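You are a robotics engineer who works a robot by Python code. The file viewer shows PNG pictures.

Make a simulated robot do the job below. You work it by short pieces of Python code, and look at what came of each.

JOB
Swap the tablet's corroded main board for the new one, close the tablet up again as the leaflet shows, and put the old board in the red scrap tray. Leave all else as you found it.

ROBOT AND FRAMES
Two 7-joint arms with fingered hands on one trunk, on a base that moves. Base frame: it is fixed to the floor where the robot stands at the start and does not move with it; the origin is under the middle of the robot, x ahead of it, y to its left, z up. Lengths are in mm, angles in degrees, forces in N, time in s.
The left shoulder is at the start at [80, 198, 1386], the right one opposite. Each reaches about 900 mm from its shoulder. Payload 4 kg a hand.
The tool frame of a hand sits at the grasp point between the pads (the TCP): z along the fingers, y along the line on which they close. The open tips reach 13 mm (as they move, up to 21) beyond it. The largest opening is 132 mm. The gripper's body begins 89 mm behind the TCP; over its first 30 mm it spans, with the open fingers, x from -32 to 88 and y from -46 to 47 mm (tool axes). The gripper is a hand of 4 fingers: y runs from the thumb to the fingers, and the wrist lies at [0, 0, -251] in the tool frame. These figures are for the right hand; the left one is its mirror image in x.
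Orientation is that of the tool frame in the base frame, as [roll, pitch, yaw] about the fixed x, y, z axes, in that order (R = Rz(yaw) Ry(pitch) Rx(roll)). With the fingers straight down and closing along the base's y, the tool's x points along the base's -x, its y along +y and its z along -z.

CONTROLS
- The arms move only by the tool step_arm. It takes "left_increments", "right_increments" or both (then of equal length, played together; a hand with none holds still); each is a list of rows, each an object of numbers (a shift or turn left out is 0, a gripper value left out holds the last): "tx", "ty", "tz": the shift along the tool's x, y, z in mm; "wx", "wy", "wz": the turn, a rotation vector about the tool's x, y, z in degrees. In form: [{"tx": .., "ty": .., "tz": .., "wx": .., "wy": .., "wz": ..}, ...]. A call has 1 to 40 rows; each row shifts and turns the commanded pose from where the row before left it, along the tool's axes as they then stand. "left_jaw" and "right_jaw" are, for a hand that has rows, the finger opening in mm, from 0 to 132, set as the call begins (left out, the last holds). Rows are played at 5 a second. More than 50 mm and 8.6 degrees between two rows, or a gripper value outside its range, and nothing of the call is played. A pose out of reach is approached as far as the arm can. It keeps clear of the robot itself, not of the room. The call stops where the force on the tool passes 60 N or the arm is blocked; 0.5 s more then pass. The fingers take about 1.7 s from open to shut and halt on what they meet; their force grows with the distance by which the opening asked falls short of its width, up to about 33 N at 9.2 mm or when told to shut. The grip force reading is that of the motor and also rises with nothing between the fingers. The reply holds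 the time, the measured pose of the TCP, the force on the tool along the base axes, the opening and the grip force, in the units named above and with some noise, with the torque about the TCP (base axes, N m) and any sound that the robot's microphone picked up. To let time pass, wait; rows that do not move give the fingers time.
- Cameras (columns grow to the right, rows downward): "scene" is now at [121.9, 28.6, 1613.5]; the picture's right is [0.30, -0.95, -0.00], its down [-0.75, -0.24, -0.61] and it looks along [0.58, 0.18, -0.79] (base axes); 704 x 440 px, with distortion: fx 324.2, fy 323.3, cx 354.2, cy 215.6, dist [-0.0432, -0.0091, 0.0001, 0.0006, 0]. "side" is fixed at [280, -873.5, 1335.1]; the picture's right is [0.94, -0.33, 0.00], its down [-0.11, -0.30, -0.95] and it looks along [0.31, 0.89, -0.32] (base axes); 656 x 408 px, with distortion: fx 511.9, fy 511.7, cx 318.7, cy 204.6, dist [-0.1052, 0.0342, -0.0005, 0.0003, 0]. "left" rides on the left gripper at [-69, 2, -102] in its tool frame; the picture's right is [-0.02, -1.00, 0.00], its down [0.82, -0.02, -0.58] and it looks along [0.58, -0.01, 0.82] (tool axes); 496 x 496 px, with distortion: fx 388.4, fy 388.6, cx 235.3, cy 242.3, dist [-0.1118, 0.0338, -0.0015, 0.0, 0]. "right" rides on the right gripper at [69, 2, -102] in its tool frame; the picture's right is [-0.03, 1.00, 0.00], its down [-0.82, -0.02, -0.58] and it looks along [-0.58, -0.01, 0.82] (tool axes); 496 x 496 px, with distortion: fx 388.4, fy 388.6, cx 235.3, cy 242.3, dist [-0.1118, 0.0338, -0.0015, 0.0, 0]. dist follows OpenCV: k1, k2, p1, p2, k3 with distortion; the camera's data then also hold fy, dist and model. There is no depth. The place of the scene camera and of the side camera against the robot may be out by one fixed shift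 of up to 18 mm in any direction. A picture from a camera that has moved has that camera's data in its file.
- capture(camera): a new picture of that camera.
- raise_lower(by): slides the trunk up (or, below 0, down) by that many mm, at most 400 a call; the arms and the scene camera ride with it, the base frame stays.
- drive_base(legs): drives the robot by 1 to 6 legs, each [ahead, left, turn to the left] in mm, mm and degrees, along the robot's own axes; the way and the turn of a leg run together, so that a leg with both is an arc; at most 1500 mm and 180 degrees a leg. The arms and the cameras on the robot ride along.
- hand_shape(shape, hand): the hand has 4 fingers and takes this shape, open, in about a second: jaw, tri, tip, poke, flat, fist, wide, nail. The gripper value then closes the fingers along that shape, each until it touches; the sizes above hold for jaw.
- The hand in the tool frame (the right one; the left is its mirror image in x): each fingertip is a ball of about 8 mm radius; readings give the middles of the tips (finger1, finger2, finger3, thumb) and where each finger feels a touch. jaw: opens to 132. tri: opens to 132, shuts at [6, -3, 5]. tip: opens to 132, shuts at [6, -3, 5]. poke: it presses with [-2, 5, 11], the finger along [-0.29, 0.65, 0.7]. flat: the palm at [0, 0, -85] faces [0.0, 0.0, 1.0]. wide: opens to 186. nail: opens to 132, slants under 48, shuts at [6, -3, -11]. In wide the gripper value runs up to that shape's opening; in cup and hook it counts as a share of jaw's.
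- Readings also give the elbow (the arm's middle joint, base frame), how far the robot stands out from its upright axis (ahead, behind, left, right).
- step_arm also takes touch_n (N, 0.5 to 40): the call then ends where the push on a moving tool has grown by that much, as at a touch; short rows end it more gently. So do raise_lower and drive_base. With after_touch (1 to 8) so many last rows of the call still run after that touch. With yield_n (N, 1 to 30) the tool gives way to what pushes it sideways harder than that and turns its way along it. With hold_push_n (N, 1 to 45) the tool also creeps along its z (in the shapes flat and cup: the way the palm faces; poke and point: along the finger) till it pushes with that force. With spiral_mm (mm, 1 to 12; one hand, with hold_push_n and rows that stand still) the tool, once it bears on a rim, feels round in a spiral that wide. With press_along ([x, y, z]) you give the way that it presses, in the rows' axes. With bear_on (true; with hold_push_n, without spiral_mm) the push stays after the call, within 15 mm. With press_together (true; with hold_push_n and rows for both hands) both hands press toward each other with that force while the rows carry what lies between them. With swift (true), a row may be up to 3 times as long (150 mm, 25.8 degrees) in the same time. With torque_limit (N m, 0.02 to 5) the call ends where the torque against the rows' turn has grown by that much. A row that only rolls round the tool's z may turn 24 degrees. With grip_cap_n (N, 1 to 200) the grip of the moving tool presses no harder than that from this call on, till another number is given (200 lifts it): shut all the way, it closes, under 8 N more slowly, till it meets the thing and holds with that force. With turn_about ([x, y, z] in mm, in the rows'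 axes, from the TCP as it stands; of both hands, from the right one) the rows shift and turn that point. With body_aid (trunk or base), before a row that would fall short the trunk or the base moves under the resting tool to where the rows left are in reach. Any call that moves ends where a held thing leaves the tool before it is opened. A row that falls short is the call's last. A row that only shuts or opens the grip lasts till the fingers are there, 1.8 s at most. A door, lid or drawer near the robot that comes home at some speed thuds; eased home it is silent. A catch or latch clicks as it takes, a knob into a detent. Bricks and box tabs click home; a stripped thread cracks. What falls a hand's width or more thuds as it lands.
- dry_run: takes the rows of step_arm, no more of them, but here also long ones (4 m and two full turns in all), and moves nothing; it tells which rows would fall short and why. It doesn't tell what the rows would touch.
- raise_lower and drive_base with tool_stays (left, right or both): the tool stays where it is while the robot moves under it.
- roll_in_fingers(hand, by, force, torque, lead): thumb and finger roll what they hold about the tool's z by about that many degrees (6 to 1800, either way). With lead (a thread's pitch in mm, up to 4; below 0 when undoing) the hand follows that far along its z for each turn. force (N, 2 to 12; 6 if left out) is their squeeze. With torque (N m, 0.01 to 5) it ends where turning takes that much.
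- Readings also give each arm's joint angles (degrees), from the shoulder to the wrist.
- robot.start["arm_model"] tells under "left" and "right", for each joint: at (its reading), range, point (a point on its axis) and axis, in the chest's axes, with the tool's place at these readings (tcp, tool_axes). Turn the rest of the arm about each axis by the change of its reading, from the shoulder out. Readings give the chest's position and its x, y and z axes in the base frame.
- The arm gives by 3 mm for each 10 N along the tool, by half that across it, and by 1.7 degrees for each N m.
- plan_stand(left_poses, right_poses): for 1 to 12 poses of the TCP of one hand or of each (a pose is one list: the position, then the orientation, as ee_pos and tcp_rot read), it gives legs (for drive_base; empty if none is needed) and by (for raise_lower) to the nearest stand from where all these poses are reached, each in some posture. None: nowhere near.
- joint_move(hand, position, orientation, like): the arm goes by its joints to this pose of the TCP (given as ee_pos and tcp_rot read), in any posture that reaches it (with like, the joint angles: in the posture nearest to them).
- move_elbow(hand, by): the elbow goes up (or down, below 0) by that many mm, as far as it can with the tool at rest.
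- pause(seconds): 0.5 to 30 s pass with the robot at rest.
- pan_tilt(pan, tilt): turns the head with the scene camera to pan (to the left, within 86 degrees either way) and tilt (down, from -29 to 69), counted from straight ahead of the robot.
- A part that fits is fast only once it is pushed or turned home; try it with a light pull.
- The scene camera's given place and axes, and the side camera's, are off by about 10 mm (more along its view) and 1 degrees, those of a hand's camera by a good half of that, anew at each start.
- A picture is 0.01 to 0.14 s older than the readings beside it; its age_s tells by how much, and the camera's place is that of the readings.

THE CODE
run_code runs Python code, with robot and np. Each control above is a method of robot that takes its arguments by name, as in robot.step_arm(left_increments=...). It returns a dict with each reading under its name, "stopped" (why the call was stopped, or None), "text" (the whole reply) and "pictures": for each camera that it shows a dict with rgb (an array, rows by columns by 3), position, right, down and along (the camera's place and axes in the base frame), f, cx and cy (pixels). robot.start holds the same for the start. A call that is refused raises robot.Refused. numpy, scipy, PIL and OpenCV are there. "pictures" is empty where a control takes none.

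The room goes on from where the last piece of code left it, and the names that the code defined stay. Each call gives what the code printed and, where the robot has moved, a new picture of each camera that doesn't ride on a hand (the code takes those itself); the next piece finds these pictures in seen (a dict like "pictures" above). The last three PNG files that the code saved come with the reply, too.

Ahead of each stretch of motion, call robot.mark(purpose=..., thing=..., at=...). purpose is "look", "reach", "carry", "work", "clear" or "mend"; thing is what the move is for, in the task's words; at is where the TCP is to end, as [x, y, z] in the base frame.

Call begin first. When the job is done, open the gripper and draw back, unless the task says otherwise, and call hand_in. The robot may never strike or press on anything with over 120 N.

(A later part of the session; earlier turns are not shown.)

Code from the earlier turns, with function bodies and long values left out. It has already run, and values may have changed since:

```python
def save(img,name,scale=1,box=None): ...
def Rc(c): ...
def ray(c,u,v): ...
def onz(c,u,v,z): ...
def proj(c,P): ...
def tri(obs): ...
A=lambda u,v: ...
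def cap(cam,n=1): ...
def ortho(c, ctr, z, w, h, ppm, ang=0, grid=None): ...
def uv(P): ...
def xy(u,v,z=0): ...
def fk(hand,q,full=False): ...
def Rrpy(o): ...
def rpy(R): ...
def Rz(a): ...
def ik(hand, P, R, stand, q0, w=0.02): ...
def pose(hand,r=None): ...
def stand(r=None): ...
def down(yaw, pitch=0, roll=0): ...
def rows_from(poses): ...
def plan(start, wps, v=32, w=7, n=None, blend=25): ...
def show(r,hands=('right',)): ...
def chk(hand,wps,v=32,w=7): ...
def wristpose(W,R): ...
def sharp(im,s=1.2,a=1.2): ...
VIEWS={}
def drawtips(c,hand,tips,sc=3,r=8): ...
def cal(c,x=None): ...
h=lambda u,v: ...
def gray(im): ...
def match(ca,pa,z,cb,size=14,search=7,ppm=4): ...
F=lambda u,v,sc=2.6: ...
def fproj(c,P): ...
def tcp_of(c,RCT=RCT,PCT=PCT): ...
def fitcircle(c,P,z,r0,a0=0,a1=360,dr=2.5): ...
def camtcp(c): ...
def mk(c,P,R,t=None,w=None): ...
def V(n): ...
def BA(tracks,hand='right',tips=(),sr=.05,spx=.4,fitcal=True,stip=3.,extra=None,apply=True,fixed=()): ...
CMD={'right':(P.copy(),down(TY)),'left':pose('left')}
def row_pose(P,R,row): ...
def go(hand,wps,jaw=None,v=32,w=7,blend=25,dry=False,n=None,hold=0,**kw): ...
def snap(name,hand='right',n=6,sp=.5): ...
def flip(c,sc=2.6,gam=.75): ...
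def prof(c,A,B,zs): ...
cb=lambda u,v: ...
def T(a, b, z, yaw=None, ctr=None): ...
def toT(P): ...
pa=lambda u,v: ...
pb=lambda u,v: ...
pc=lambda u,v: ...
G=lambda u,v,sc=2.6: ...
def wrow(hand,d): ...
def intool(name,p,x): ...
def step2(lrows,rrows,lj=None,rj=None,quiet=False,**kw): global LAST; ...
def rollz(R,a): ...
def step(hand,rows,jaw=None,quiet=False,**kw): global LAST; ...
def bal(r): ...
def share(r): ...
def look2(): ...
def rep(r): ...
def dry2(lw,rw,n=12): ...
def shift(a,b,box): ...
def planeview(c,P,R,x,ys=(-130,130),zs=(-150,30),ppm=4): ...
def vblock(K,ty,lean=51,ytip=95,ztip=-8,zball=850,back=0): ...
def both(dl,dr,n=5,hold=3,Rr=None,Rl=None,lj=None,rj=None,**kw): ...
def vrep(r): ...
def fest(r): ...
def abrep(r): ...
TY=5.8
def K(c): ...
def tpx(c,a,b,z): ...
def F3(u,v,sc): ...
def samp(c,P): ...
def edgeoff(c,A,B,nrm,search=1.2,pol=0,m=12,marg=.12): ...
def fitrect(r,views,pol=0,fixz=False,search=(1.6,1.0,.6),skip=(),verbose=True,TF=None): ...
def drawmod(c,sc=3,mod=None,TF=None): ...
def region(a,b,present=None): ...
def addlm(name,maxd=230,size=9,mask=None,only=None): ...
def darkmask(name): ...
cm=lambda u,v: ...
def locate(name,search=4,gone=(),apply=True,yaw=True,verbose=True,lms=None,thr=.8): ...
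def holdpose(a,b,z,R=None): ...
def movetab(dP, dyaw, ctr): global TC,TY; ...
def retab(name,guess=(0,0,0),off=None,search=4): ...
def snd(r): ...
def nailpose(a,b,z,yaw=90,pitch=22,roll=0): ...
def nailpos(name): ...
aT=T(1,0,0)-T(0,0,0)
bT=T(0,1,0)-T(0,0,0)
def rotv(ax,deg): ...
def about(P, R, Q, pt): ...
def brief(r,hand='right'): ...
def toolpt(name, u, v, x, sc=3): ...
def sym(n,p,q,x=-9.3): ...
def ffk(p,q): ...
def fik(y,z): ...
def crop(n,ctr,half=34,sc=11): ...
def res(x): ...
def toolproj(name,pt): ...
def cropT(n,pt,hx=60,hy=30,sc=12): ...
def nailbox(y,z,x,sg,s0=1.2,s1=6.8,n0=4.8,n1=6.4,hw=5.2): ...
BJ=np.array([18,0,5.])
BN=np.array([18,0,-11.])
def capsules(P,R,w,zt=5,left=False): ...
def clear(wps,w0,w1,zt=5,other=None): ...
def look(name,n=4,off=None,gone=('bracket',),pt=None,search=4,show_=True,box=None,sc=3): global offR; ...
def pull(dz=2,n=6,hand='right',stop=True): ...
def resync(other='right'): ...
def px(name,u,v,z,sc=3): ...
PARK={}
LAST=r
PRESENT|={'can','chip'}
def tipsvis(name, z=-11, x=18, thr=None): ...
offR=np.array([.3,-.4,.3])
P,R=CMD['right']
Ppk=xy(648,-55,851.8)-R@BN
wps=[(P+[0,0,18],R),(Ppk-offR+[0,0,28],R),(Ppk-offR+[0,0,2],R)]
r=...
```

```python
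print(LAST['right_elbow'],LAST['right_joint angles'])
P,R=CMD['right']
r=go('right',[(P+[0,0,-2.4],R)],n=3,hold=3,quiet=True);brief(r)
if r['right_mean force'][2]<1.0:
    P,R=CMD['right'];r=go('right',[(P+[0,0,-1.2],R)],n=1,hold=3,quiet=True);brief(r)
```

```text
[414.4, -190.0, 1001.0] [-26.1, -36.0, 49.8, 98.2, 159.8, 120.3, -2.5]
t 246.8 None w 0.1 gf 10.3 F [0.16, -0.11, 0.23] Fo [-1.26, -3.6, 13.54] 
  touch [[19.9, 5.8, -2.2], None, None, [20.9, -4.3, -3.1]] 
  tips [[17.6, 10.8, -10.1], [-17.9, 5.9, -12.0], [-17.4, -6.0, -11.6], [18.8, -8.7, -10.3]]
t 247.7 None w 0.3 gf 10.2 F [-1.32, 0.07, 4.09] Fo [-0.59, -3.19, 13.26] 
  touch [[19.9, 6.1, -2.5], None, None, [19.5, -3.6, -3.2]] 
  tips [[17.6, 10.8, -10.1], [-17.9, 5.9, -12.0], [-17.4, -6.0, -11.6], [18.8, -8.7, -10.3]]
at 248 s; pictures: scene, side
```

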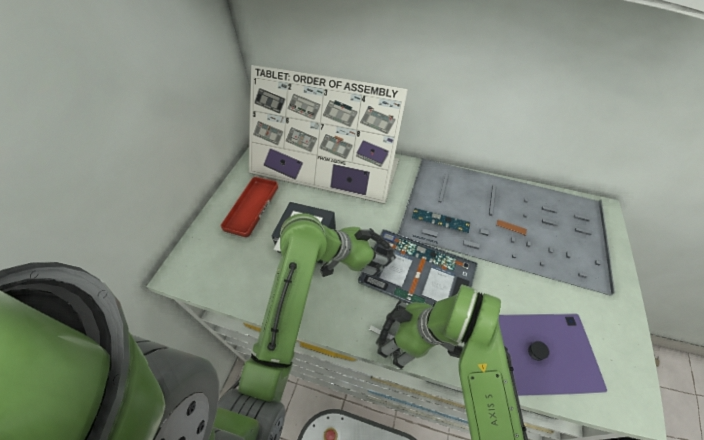

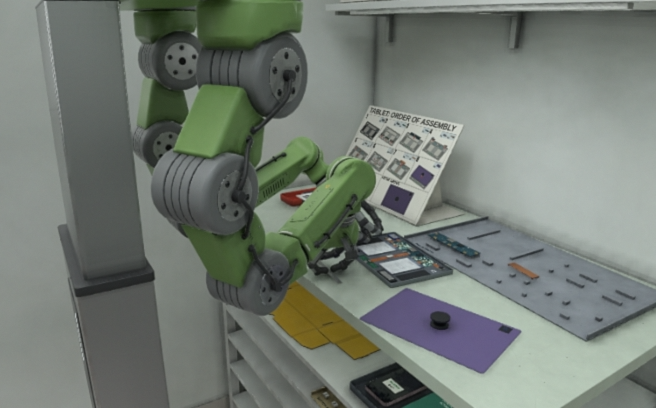

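```python
PARK['bracket']=(CMD['right'][0].copy(),CMD['right'][1].copy())
snap('br_park0','right',4);VIEWS['br_park0']['P']+=offR
robot.mark(purpose='clear',thing='bracket',at=list(map(float,CMD['right'][0]+[0,0,40])))
P,R=CMD['right']
r=go('right',[(P+[0,0,1.2],R)],n=2,hold=2,jaw=10,quiet=True);brief(r)
snap('br_park','right',4);VIEWS['br_park']['P']+=offR
save(flip(V('br_park'),2,.8),'a.png')
Rb=down(TY,30);Pb=T(52.15,-11,856.2)-Rb@BJ
P,R=CMD['right']
wps=[(P+[0,0,30],R),(Pb-offR+[0,0,32],Rb)]
print(clear(wps,10,10,-11));go('right',wps,dry=True)
A=capsules(*pose('left'),5,5,True);B=capsules(Pb+[0,0,32],Rb,132);print((np.linalg.norm(A[:,None,:3]-B[None,:,:3],axis=2)-A[:,None,3]-B[None,:,3]).min())
```

```text
t 249.9 None w 9.4 gf 0.1 F [0.21, 0.16, 0.22] Fo [-1.08, -2.99, 13.9] 
  touch None 
  tips [[17.9, 13.2, -10.9], [-18.0, 11.6, -11.3], [-18.3, -11.3, -11.0], [18.4, -12.8, -10.5]]
[(79, 841), (79, 851), (79, 863), (81, 871), (78, 874), (78, 876), (77, 877), (76, 879), (70, 880), (64, 882), (58, 884), (55, 885), (53, 887), (54, 888), (56, 890), (55, 891), (55, 892)]
16 rows: every row is in reach
28.607324538875467
at 250 s; pictures: scene, side, a.png
```

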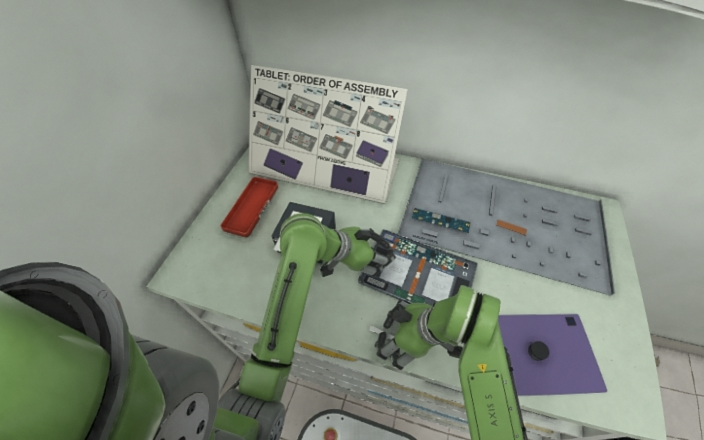

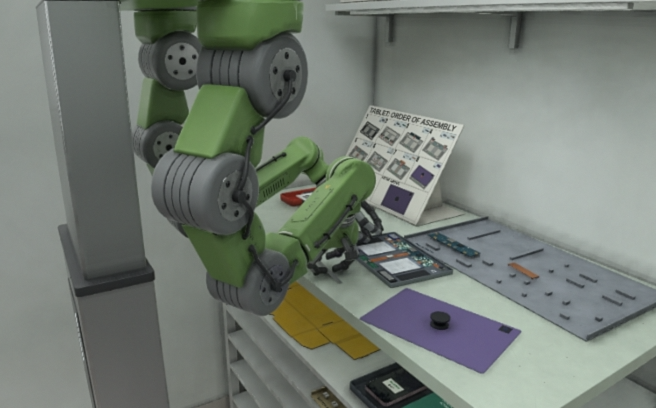

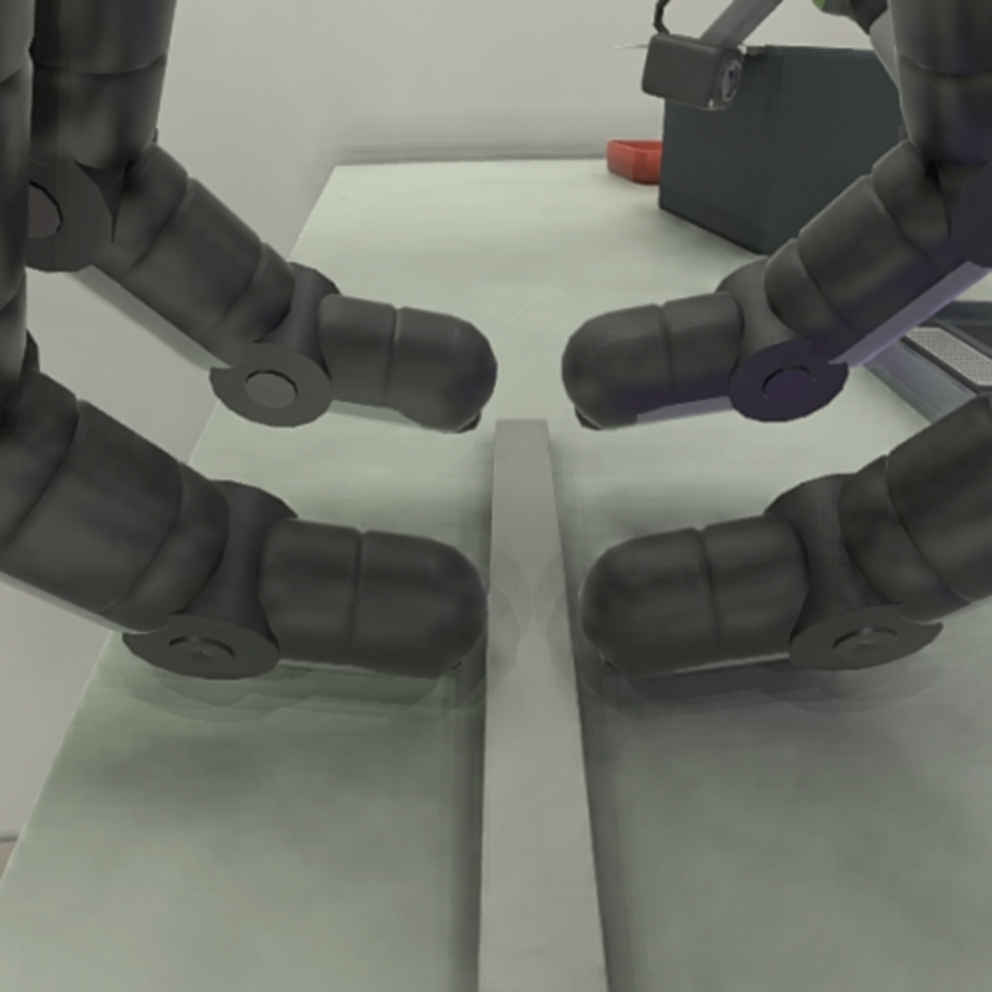

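```python
robot.mark(purpose='reach',thing='right battery',at=list(map(float,Pb)))
Pbn=T(52.15,-11,856.2)-Rb@BN
wps=[(P+[0,0,26],R),(Pbn-offR+[0,0,26],Rb)]
r=go('right',wps,jaw=46,blend=20,quiet=True);brief(r)
r=go('right',[(Pbn-offR+[0,0,20],Rb)],n=3,hold=2,jaw=52,quiet=True);brief(r)
o=look('n1',pt=BN,gone=())
```

```text
t 253.6 None w 44.5 gf 0.0 F [0.5, 0.1, 0.2] Fo None 
  touch None 
  tips [[18.0, 31.5, -10.6], [-17.7, 31.2, -10.6], [-18.6, -30.9, -11.8], [18.1, -31.5, -11.9]]
t 254.7 None w 51.4 gf 0.1 F [0.13, 0.31, -0.19] Fo [-1.23, -3.0, 13.7] 
  touch None 
  tips [[17.9, 34.1, -8.7], [-18.1, 33.6, -7.4], [-18.2, -33.8, -8.6], [17.7, -34.1, -7.9]]
locate n1 n 97 inl 97 med 0.33 TCP(T) [ 52.29   9.35 875.6 ] vis-cmd [-0.43 -0.6   0.22] dyaw -0.10 sd [0.09 0.02 0.07 0.04]
  point [ 52.31 -11.74 876.08]
at 255 s; pictures: scene, side, a.png
```

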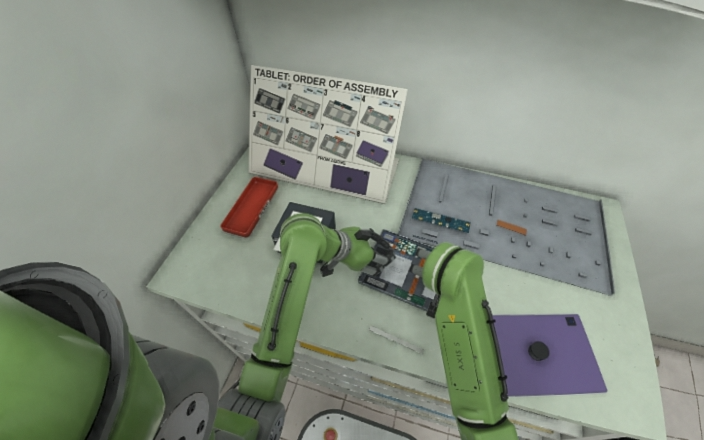

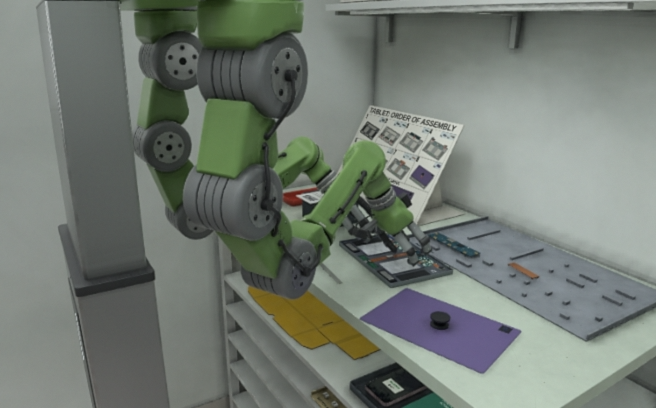

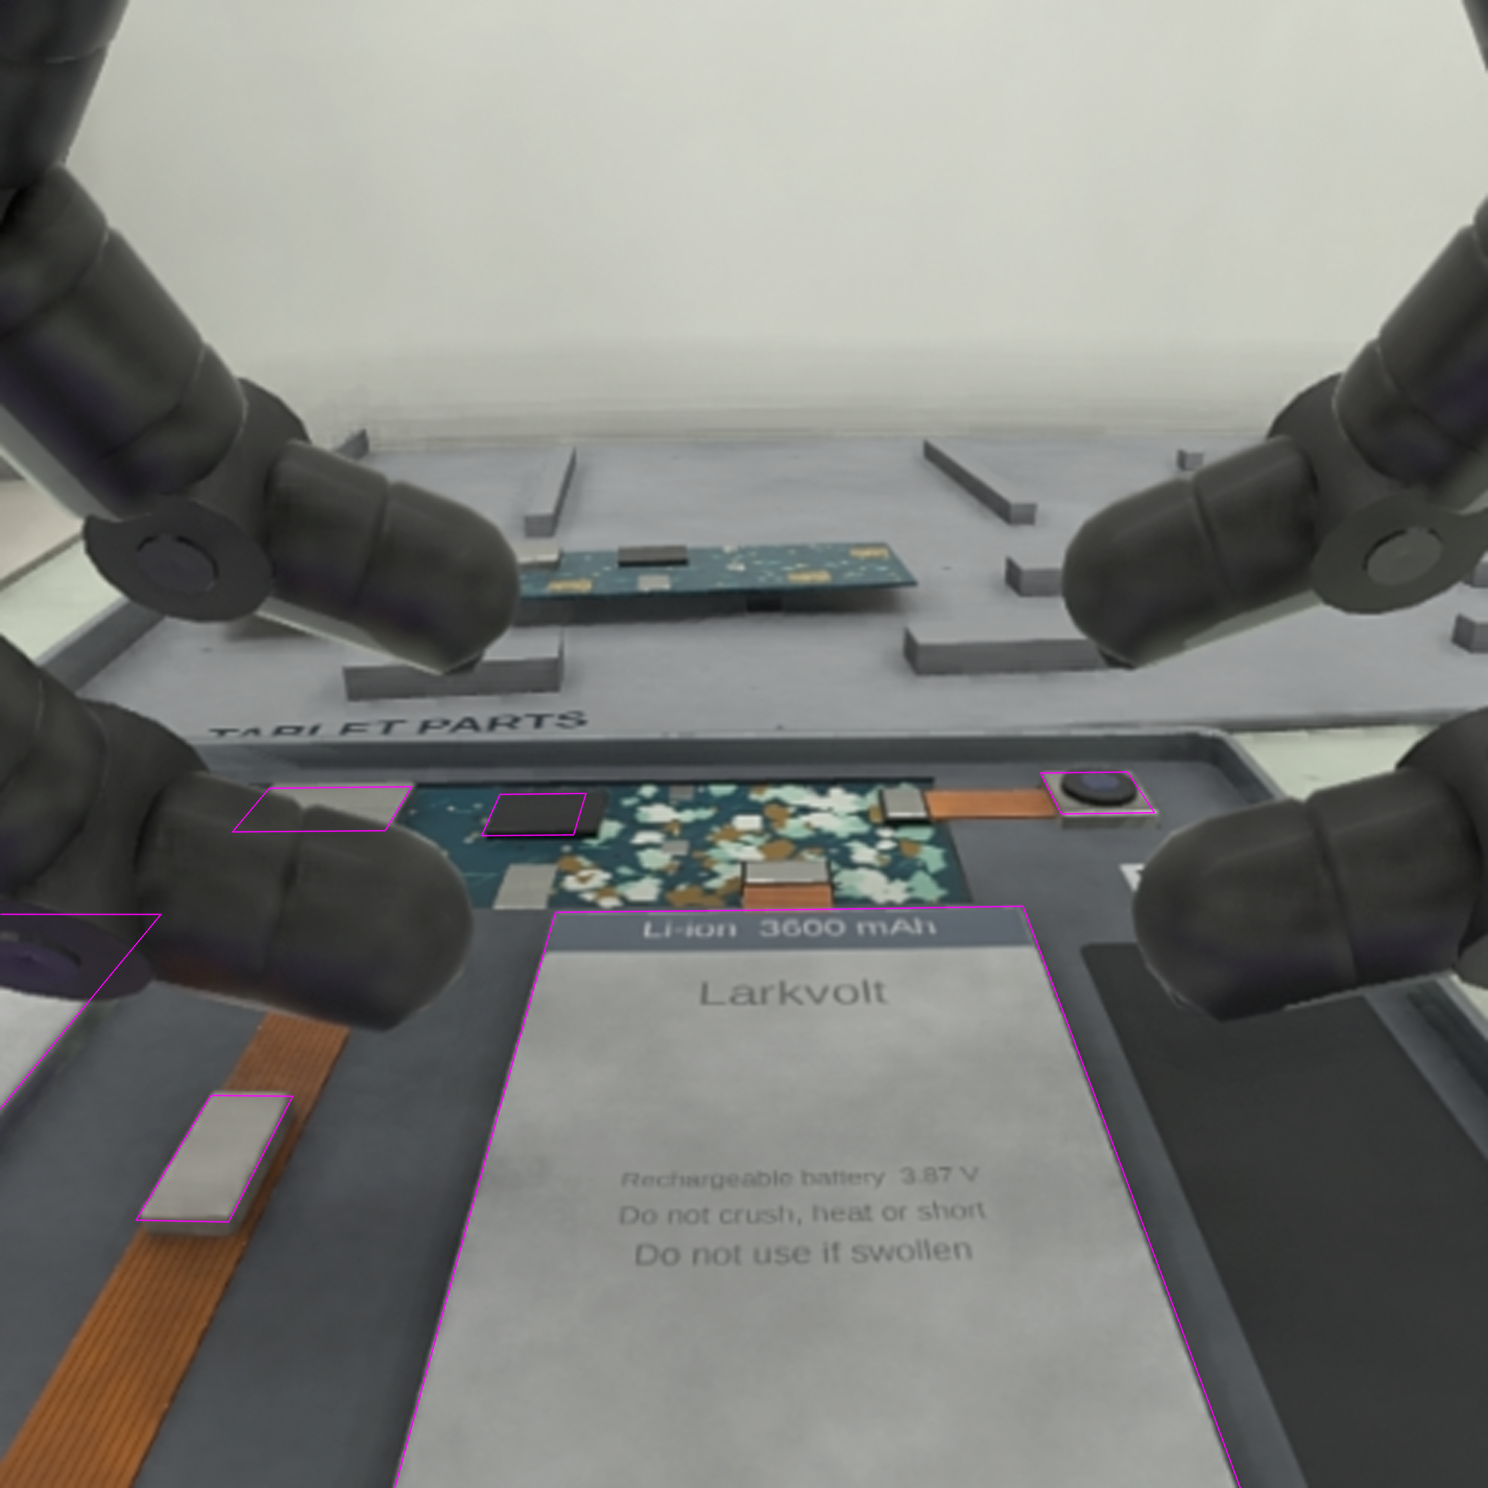

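```python
offR=o.copy()
Pbn=T(52.15,-11,855.6)-Rb@(BN+[0,0,1.0])
robot.mark(purpose='reach',thing='right battery',at=list(map(float,Pbn)))
r=both([0,0,-4],Pbn-offR-CMD['right'][0],n=8,hold=3,rj=49.2,quiet=True);brief(r)
o=look('n2',pt=BN,gone=(),box=(0,600,1488,1488))
```

```text
t 257.9 None w 49.3 gf 0.1 F [0.18, 0.18, 0.65] Fo [-2.13, -3.73, 20.34] 
  touch [[23.8, 28.5, -3.4], None, None, None] 
  tips [[17.6, 33.3, -9.8], [-18.5, 32.2, -9.9], [-18.8, -31.2, -10.0], [19.0, -32.6, -10.6]]
locate n2 n 90 inl 88 med 0.31 TCP(T) [ 52.57   9.77 855.66] vis-cmd [-0.21 -1.   -0.06] dyaw -0.15 sd [0.1  0.02 0.06 0.03]
  point [ 52.6  -11.32 856.15]
at 258 s; pictures: scene, side, a.png
```

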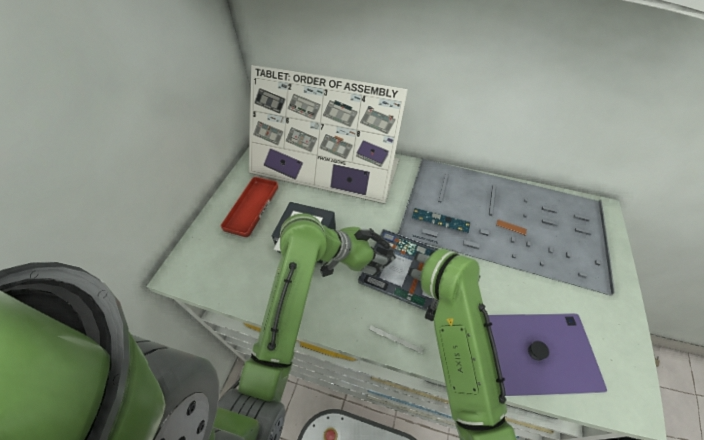

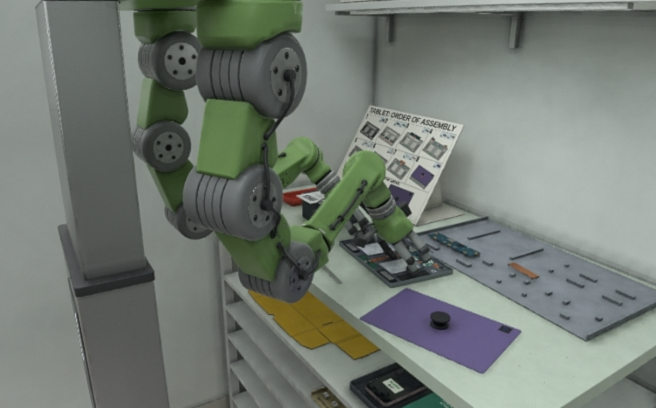

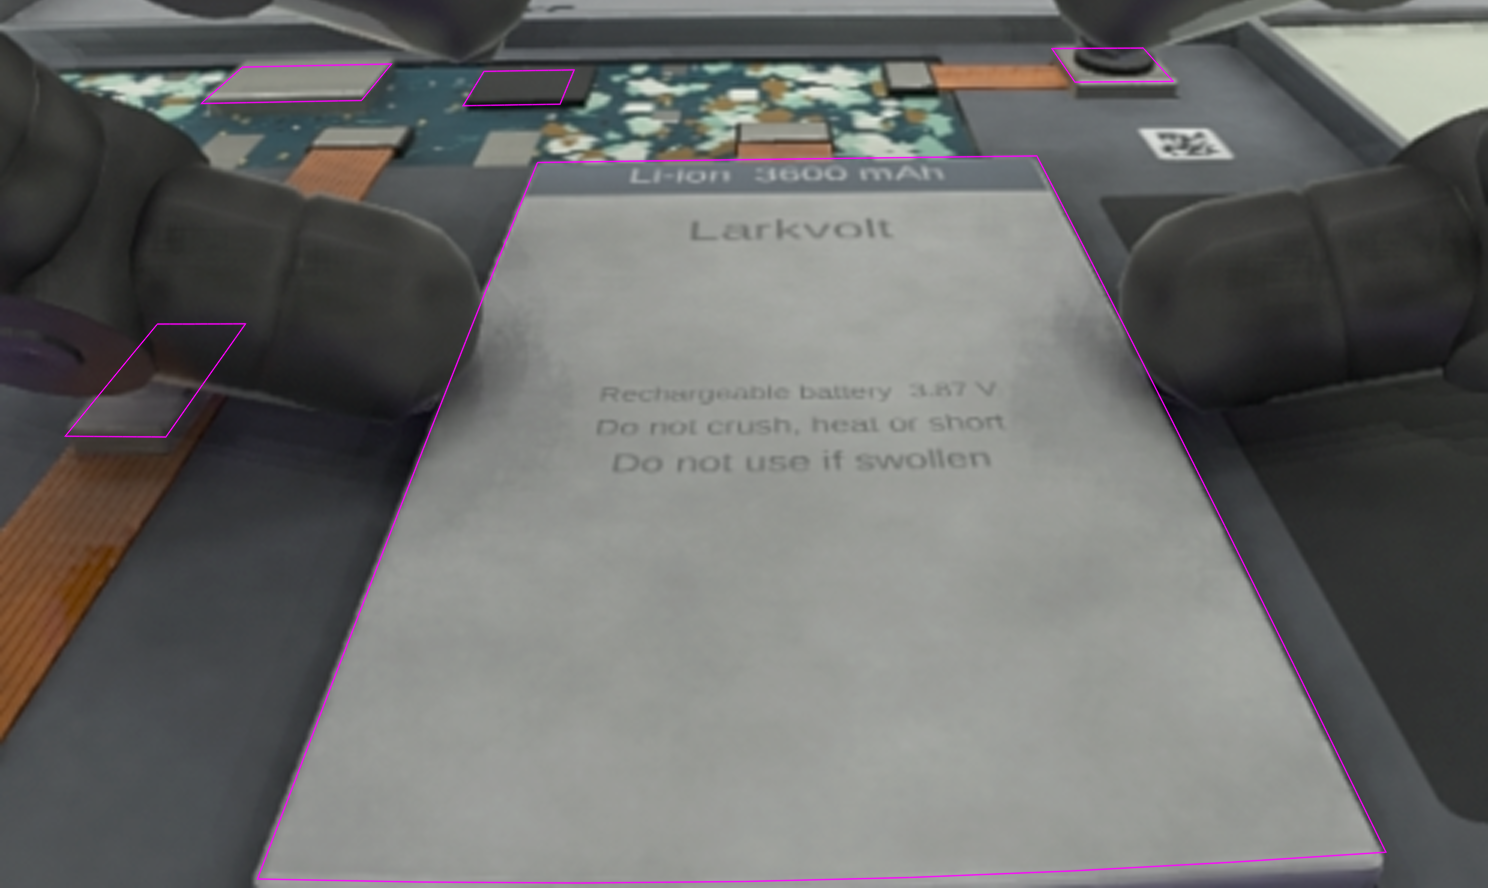

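```python
P,R=CMD['right']
r=go('right',[(P+[0,0,-1.7]-aT*.4,R)],n=1,hold=2,quiet=True);brief(r)
r=step('right',[{'tz':0.}]*8,jaw=30,grip_cap_n=20,quiet=True);brief(r)
o=look('n3',pt=BN,gone=(),box=(0,600,1488,1488))
```

```text
t 259.0 None w 49.3 gf 0.0 F [0.33, -0.55, 2.96] Fo [-1.79, -3.33, 19.57] 
  touch [[22.7, 29.4, -1.9], None, None, [21.6, -28.5, -4.6]] 
  tips [[17.5, 32.3, -9.6], [-18.5, 32.2, -9.9], [-18.8, -31.2, -10.0], [17.6, -32.7, -10.0]]
t 261.1 None w 40.7 gf 14.3 F [0.59, -0.76, 3.12] Fo [-1.56, -3.99, 20.72] 
  touch [[20.8, 27.6, -2.9], None, None, [19.1, -27.4, -2.9]] 
  tips [[18.0, 32.4, -10.7], [-18.0, 14.7, -15.1], [-18.6, -15.3, -15.1], [17.6, -31.7, -9.7]]
locate n3 n 85 inl 81 med 0.35 TCP(T) [ 52.25   9.9  855.06] vis-cmd [-0.07 -1.08  1.05] dyaw -0.16 sd [0.11 0.02 0.06 0.04]
  point [ 52.28 -11.19 855.58]
at 261 s; pictures: scene, side, a.png
```

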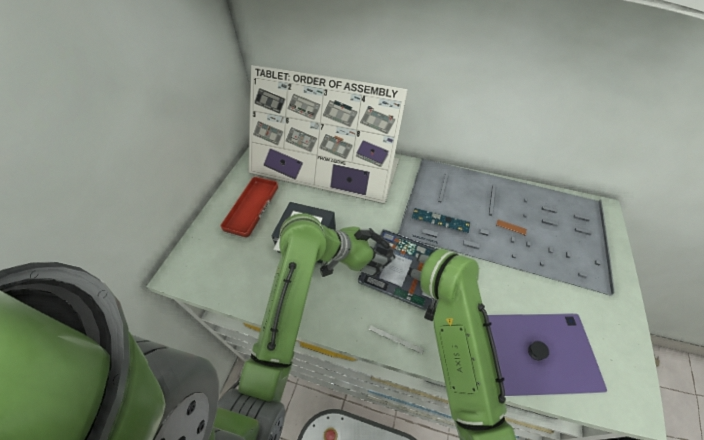

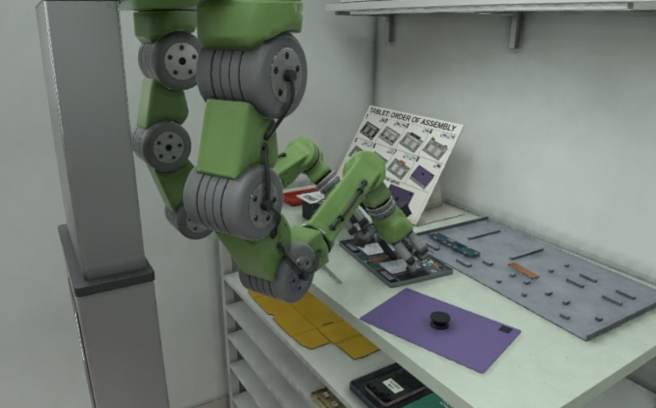

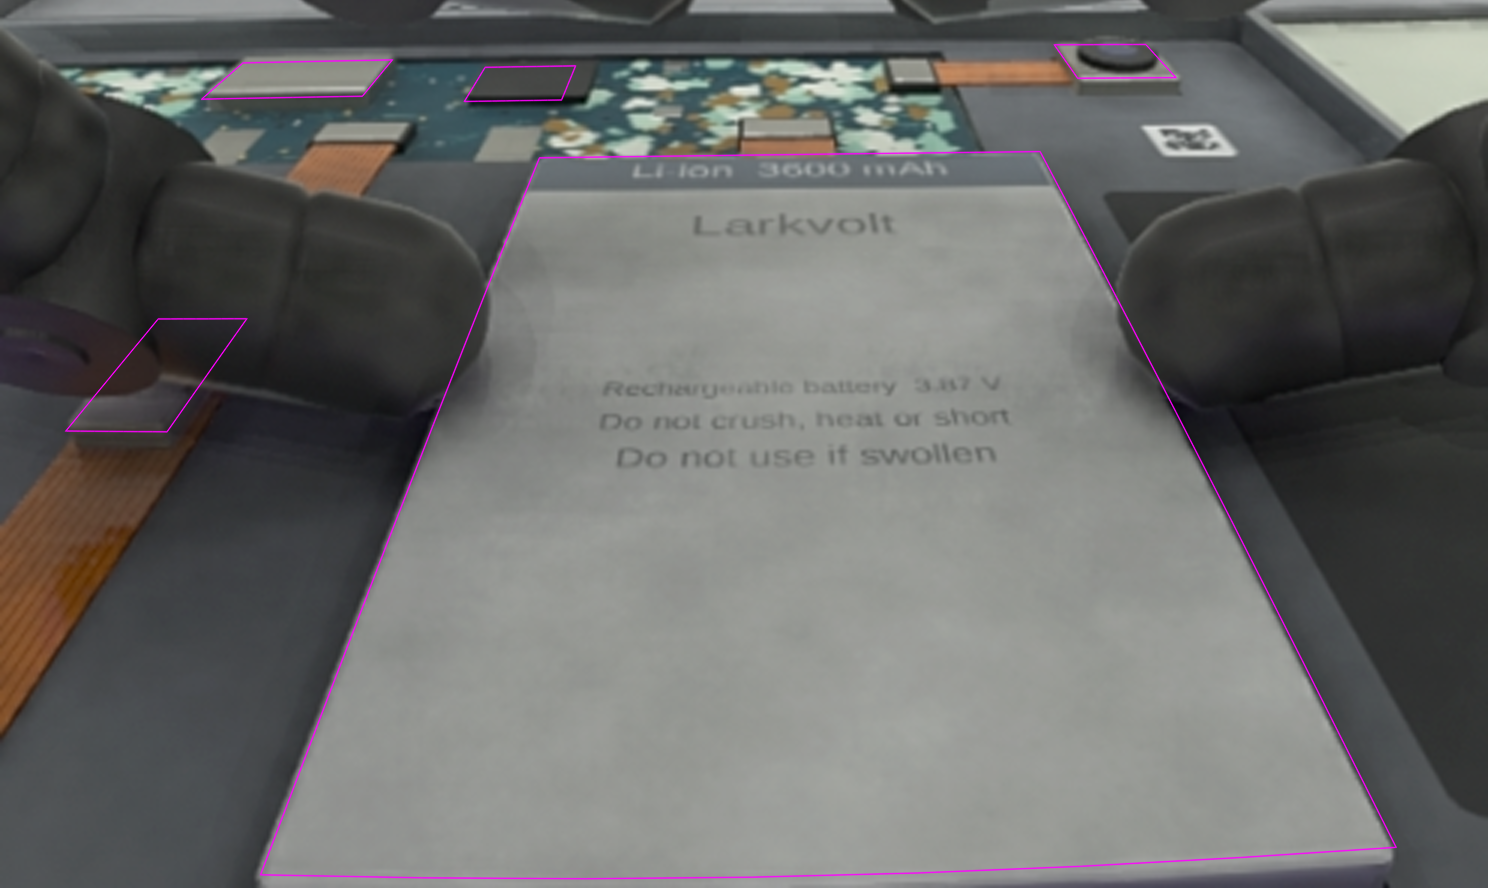

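```python
robot.mark(purpose='work',thing='right battery',at=list(map(float,CMD['right'][0]+[0,0,10])))
r=pull(2.5,4)
o=look('n4',pt=BN,gone=('batR',),box=(0,600,1488,1488))
```

```text
z+2.5 t 261.9 None w 39.2 gf 19.9 F [-0.83, 0.48, -1.44] Fo [-0.83, -4.11, 20.26] 
  touch [[20.4, 27.9, -3.5], None, None, [19.9, -28.2, -2.5]] 
  tips [[18.1, 31.8, -9.9], [-17.6, 8.5, -17.9], [-17.9, -8.7, -17.4], [17.6, -31.7, -9.7]]
  z+5.0 t 262.6 None w 39.1 gf 20.1 F [-1.3, -0.73, -7.21] Fo [-2.53, -3.56, 21.33] 
  touch [[20.1, 28.5, -2.4], None, None, [19.8, -28.3, -2.3]] 
  tips [[18.1, 31.8, -9.9], [-17.3, 7.9, -18.4], [-18.1, -8.8, -18.5], [17.6, -31.7, -9.7]]
  z+7.5 t 263.3 None w 39.3 gf 20.0 F [-0.13, 0.24, -7.38] Fo [-2.71, -3.96, 22.63] 
  touch [[20.5, 28.9, -2.5], None, None, [19.4, -27.1, -1.9]] 
  tips [[18.1, 31.8, -9.9], [-17.3, 7.9, -18.4], [-18.1, -8.8, -18.5], [17.9, -31.0, -9.0]]
  z+10.0 t 264.4 None w 41.8 gf 16.4 F [0.39, -0.43, -0.7] Fo [-1.75, -2.75, 21.01] 
  touch [[20.6, 27.8, -2.6], None, None, [21.3, -28.4, -4.0]] 
  tips [[18.1, 31.8, -9.9], [-18.3, 17.0, -14.6], [-17.8, -16.0, -14.1], [19.0, -32.3, -9.7]]
  >> heard: pop
locate: only 1
locate: only 1
  point [ 51.81 -11.5  864.69]
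at 264 s; pictures: scene, side, a.png
```

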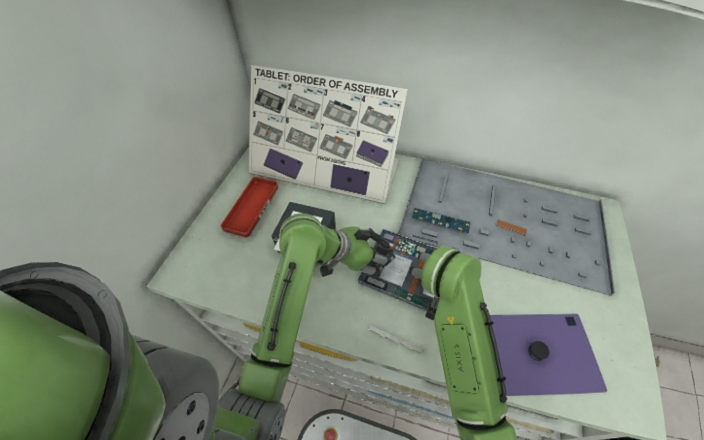

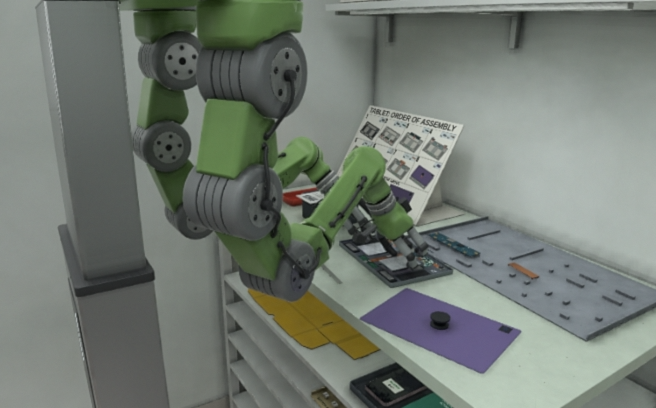

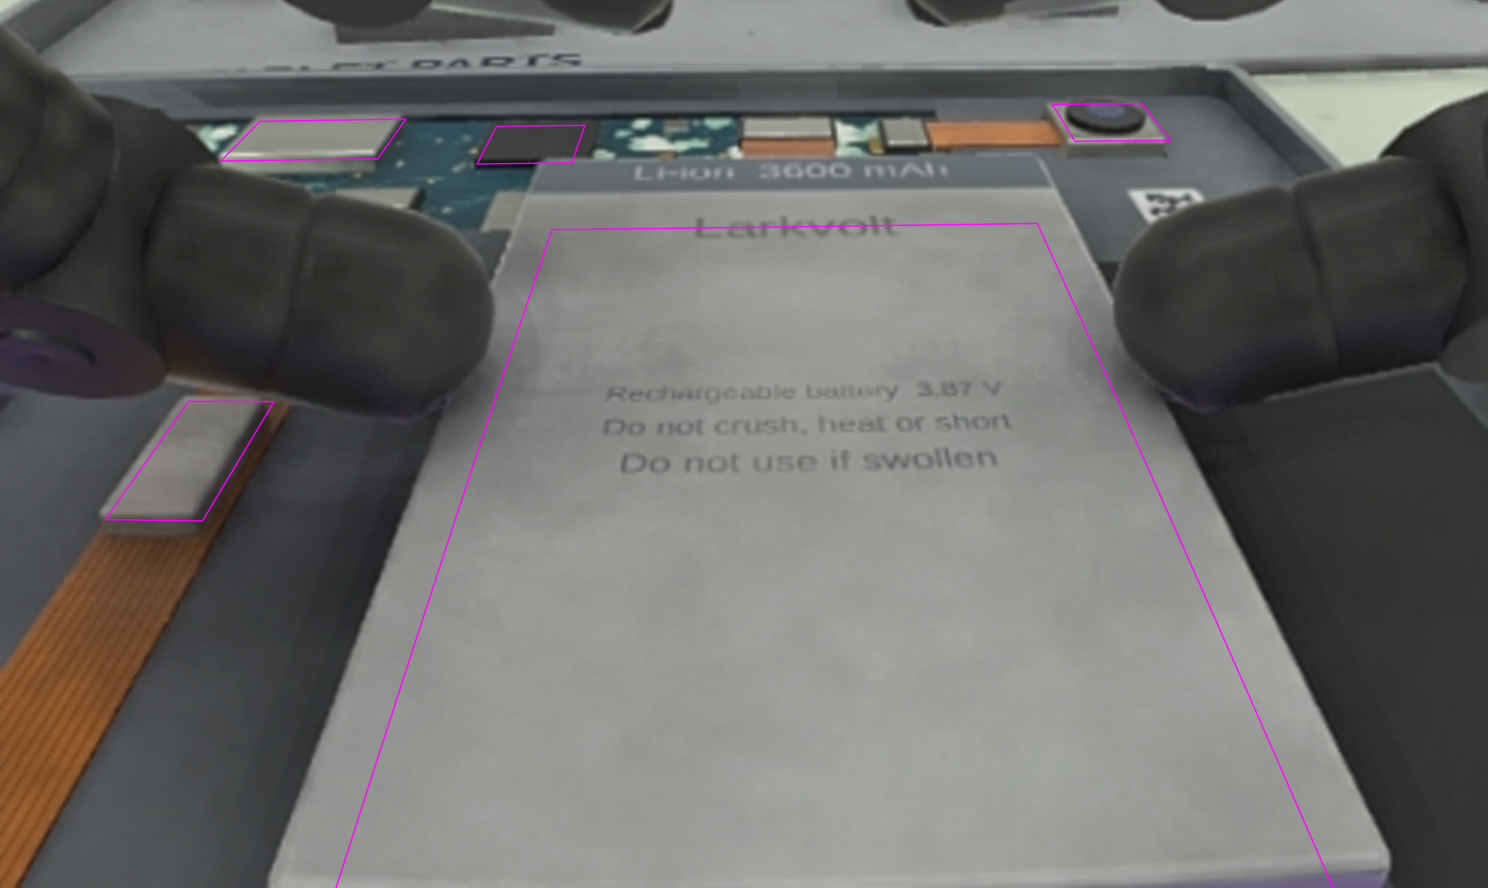

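```python
PRESENT.discard('batR')
for lab,p in [('peg1',(976,814)),('peg1r',(1026,812)),('peg2',(893,670)),('rail',(320,880)),('rail',(381,760))]:print(lab,np.round(uv(px('cu_park',*p,844.6)),1))
for lab,p in [('r1',(526,536)),('r1',(554,535)),('r2',(1010,524)),('r2',(1035,523)),('bd',(916,582)),('bd',(887,542))]:print(lab,np.round(uv(px('n1',*p,844.6 if lab!='bd' else 852)),1))
P,R=CMD['right']
for tg in((1085,-262),(1080,-148)):
    Ppk=xy(*tg,855.3)-R@BN
    wps=[(P+[0,0,22],R),(Ppk-offR+[0,0,28],R),(Ppk-offR+[0,0,2],R)];go('right',wps,v=25,dry=True)
```

```text
peg1 [1066.7 -304.   844.6]
peg1r [1066.2 -310.9  844.6]
peg2 [1122.5 -305.3  844.6]
rail [1062.  -218.7  844.6]
rail [1097.6 -220.3  844.6]
r1 [1050.   -75.5  844.6]
r1 [1049.6  -83.3  844.6]
r2 [1042.7 -214.4  844.6]
r2 [1043.1 -222.1  844.6]
bd [ 962.6 -165.6  852. ]
bd [ 998.1 -167.2  852. ]
17 rows: every row is in reach
16 rows: every row is in reach
at 264 s; pictures: scene, side
```

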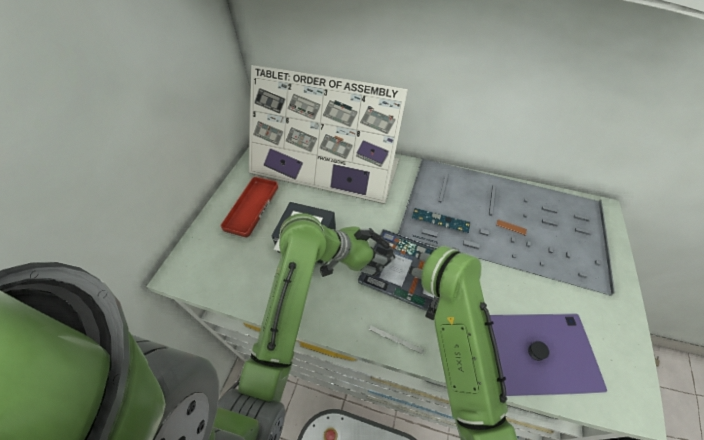

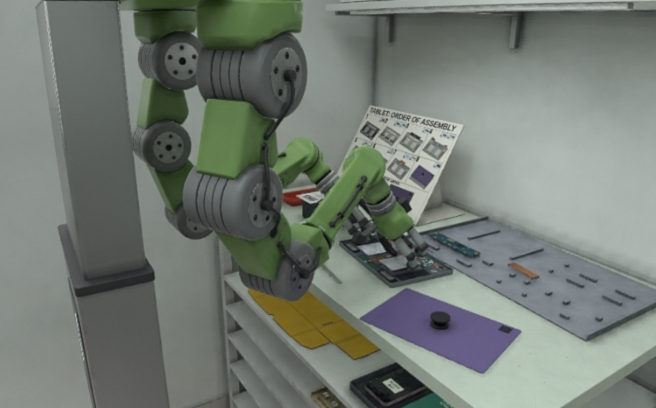

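```python
offR=np.array([-.2,-.8,.2])
Rpk=Rz(9.5-TY)@R
Ppk=xy(1092,-267,855.3)-Rpk@BN
wps=[(P+[0,0,20],R),(Ppk-offR+[0,0,26],Rpk),(Ppk-offR+[0,0,2],Rpk)]
robot.mark(purpose='carry',thing='right battery',at=list(map(float,Ppk)))
if go('right',wps,v=25,dry=True):
    r=go('right',wps,v=25,blend=15,hold=2,quiet=True);brief(r)
    snap('n5','right',4);VIEWS['n5']['P']+=offR
    save(flip(V('n5'),2,.8),'a.png')
    c=cap('scene',8);save(ortho(c,T(0,0,846),846,280,200,4,ang=TY),'b.png')
```

```text
18 rows: every row is in reach
t 268.9 None w 40.9 gf 19.0 F [0.59, -0.15, 0.74] Fo [-2.52, -3.15, 20.97] 
  touch [[22.0, 28.1, -1.8], None, None, [22.5, -28.3, -3.1]] 
  tips [[18.1, 31.8, -9.9], [-18.5, 13.7, -16.3], [-17.5, -13.5, -16.2], [19.0, -32.3, -9.7]]
at 269 s; pictures: scene, side, a.png, b.png
```

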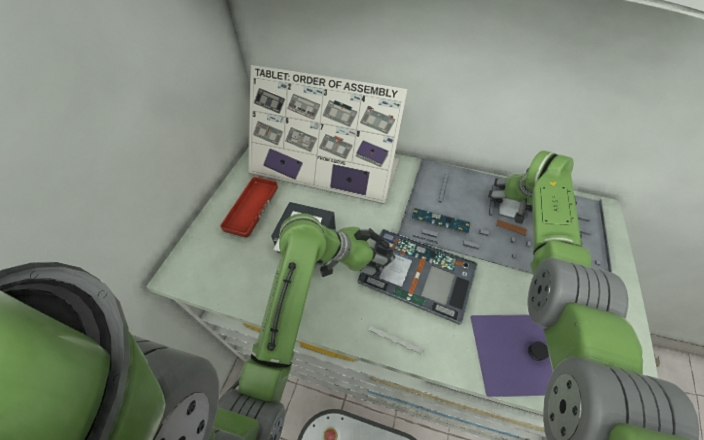

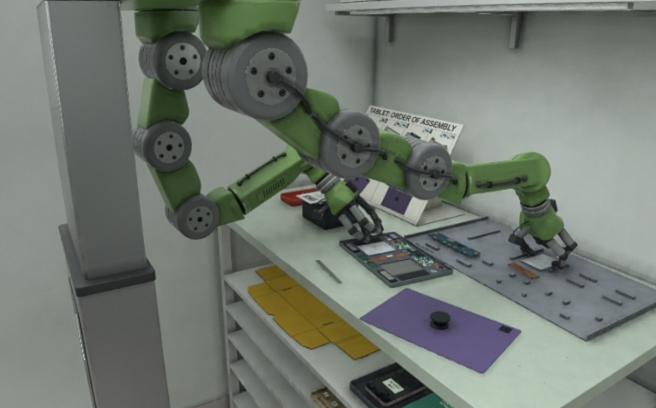

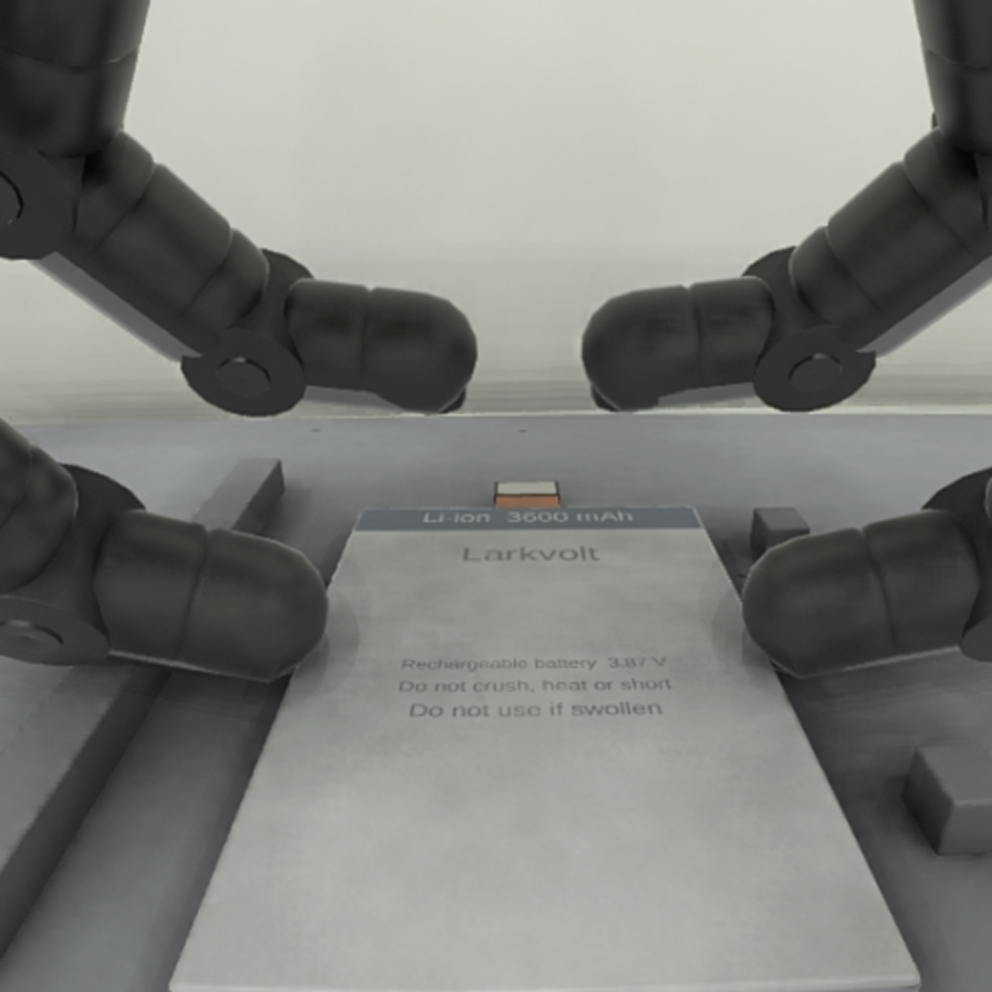

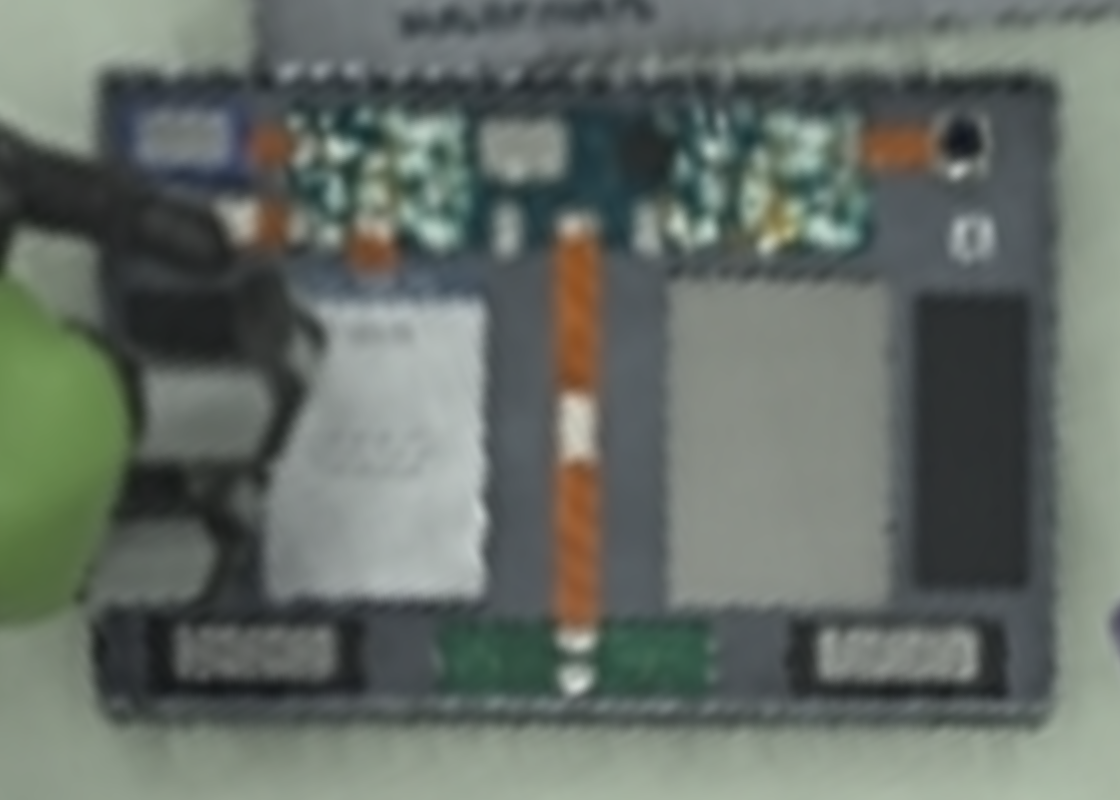

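```python
P,R=CMD['right']
r=go('right',[(P+[0,0,-1.5],R)],n=2,hold=3,quiet=True);brief(r)
if r['right_mean force'][2]<1.5:
    P,R=CMD['right'];r=go('right',[(P+[0,0,-1.2],R)],n=1,hold=3,quiet=True);brief(r)
snap('bR_park0','right',4);VIEWS['bR_park0']['P']+=offR
save(flip(V('bR_park0'),2,.8),'a.png')
```

```text
t 270.4 None w 39.2 gf 19.8 F [-0.24, 0.29, 3.51] Fo [-2.44, -2.98, 21.79] 
  touch [[21.3, 27.9, -1.7], None, None, [21.5, -28.0, -2.2]] 
  tips [[18.1, 31.8, -9.9], [-17.6, 7.5, -18.4], [-19.0, -8.3, -18.6], [19.0, -32.3, -9.7]]
at 270 s; pictures: scene, side, a.png
```

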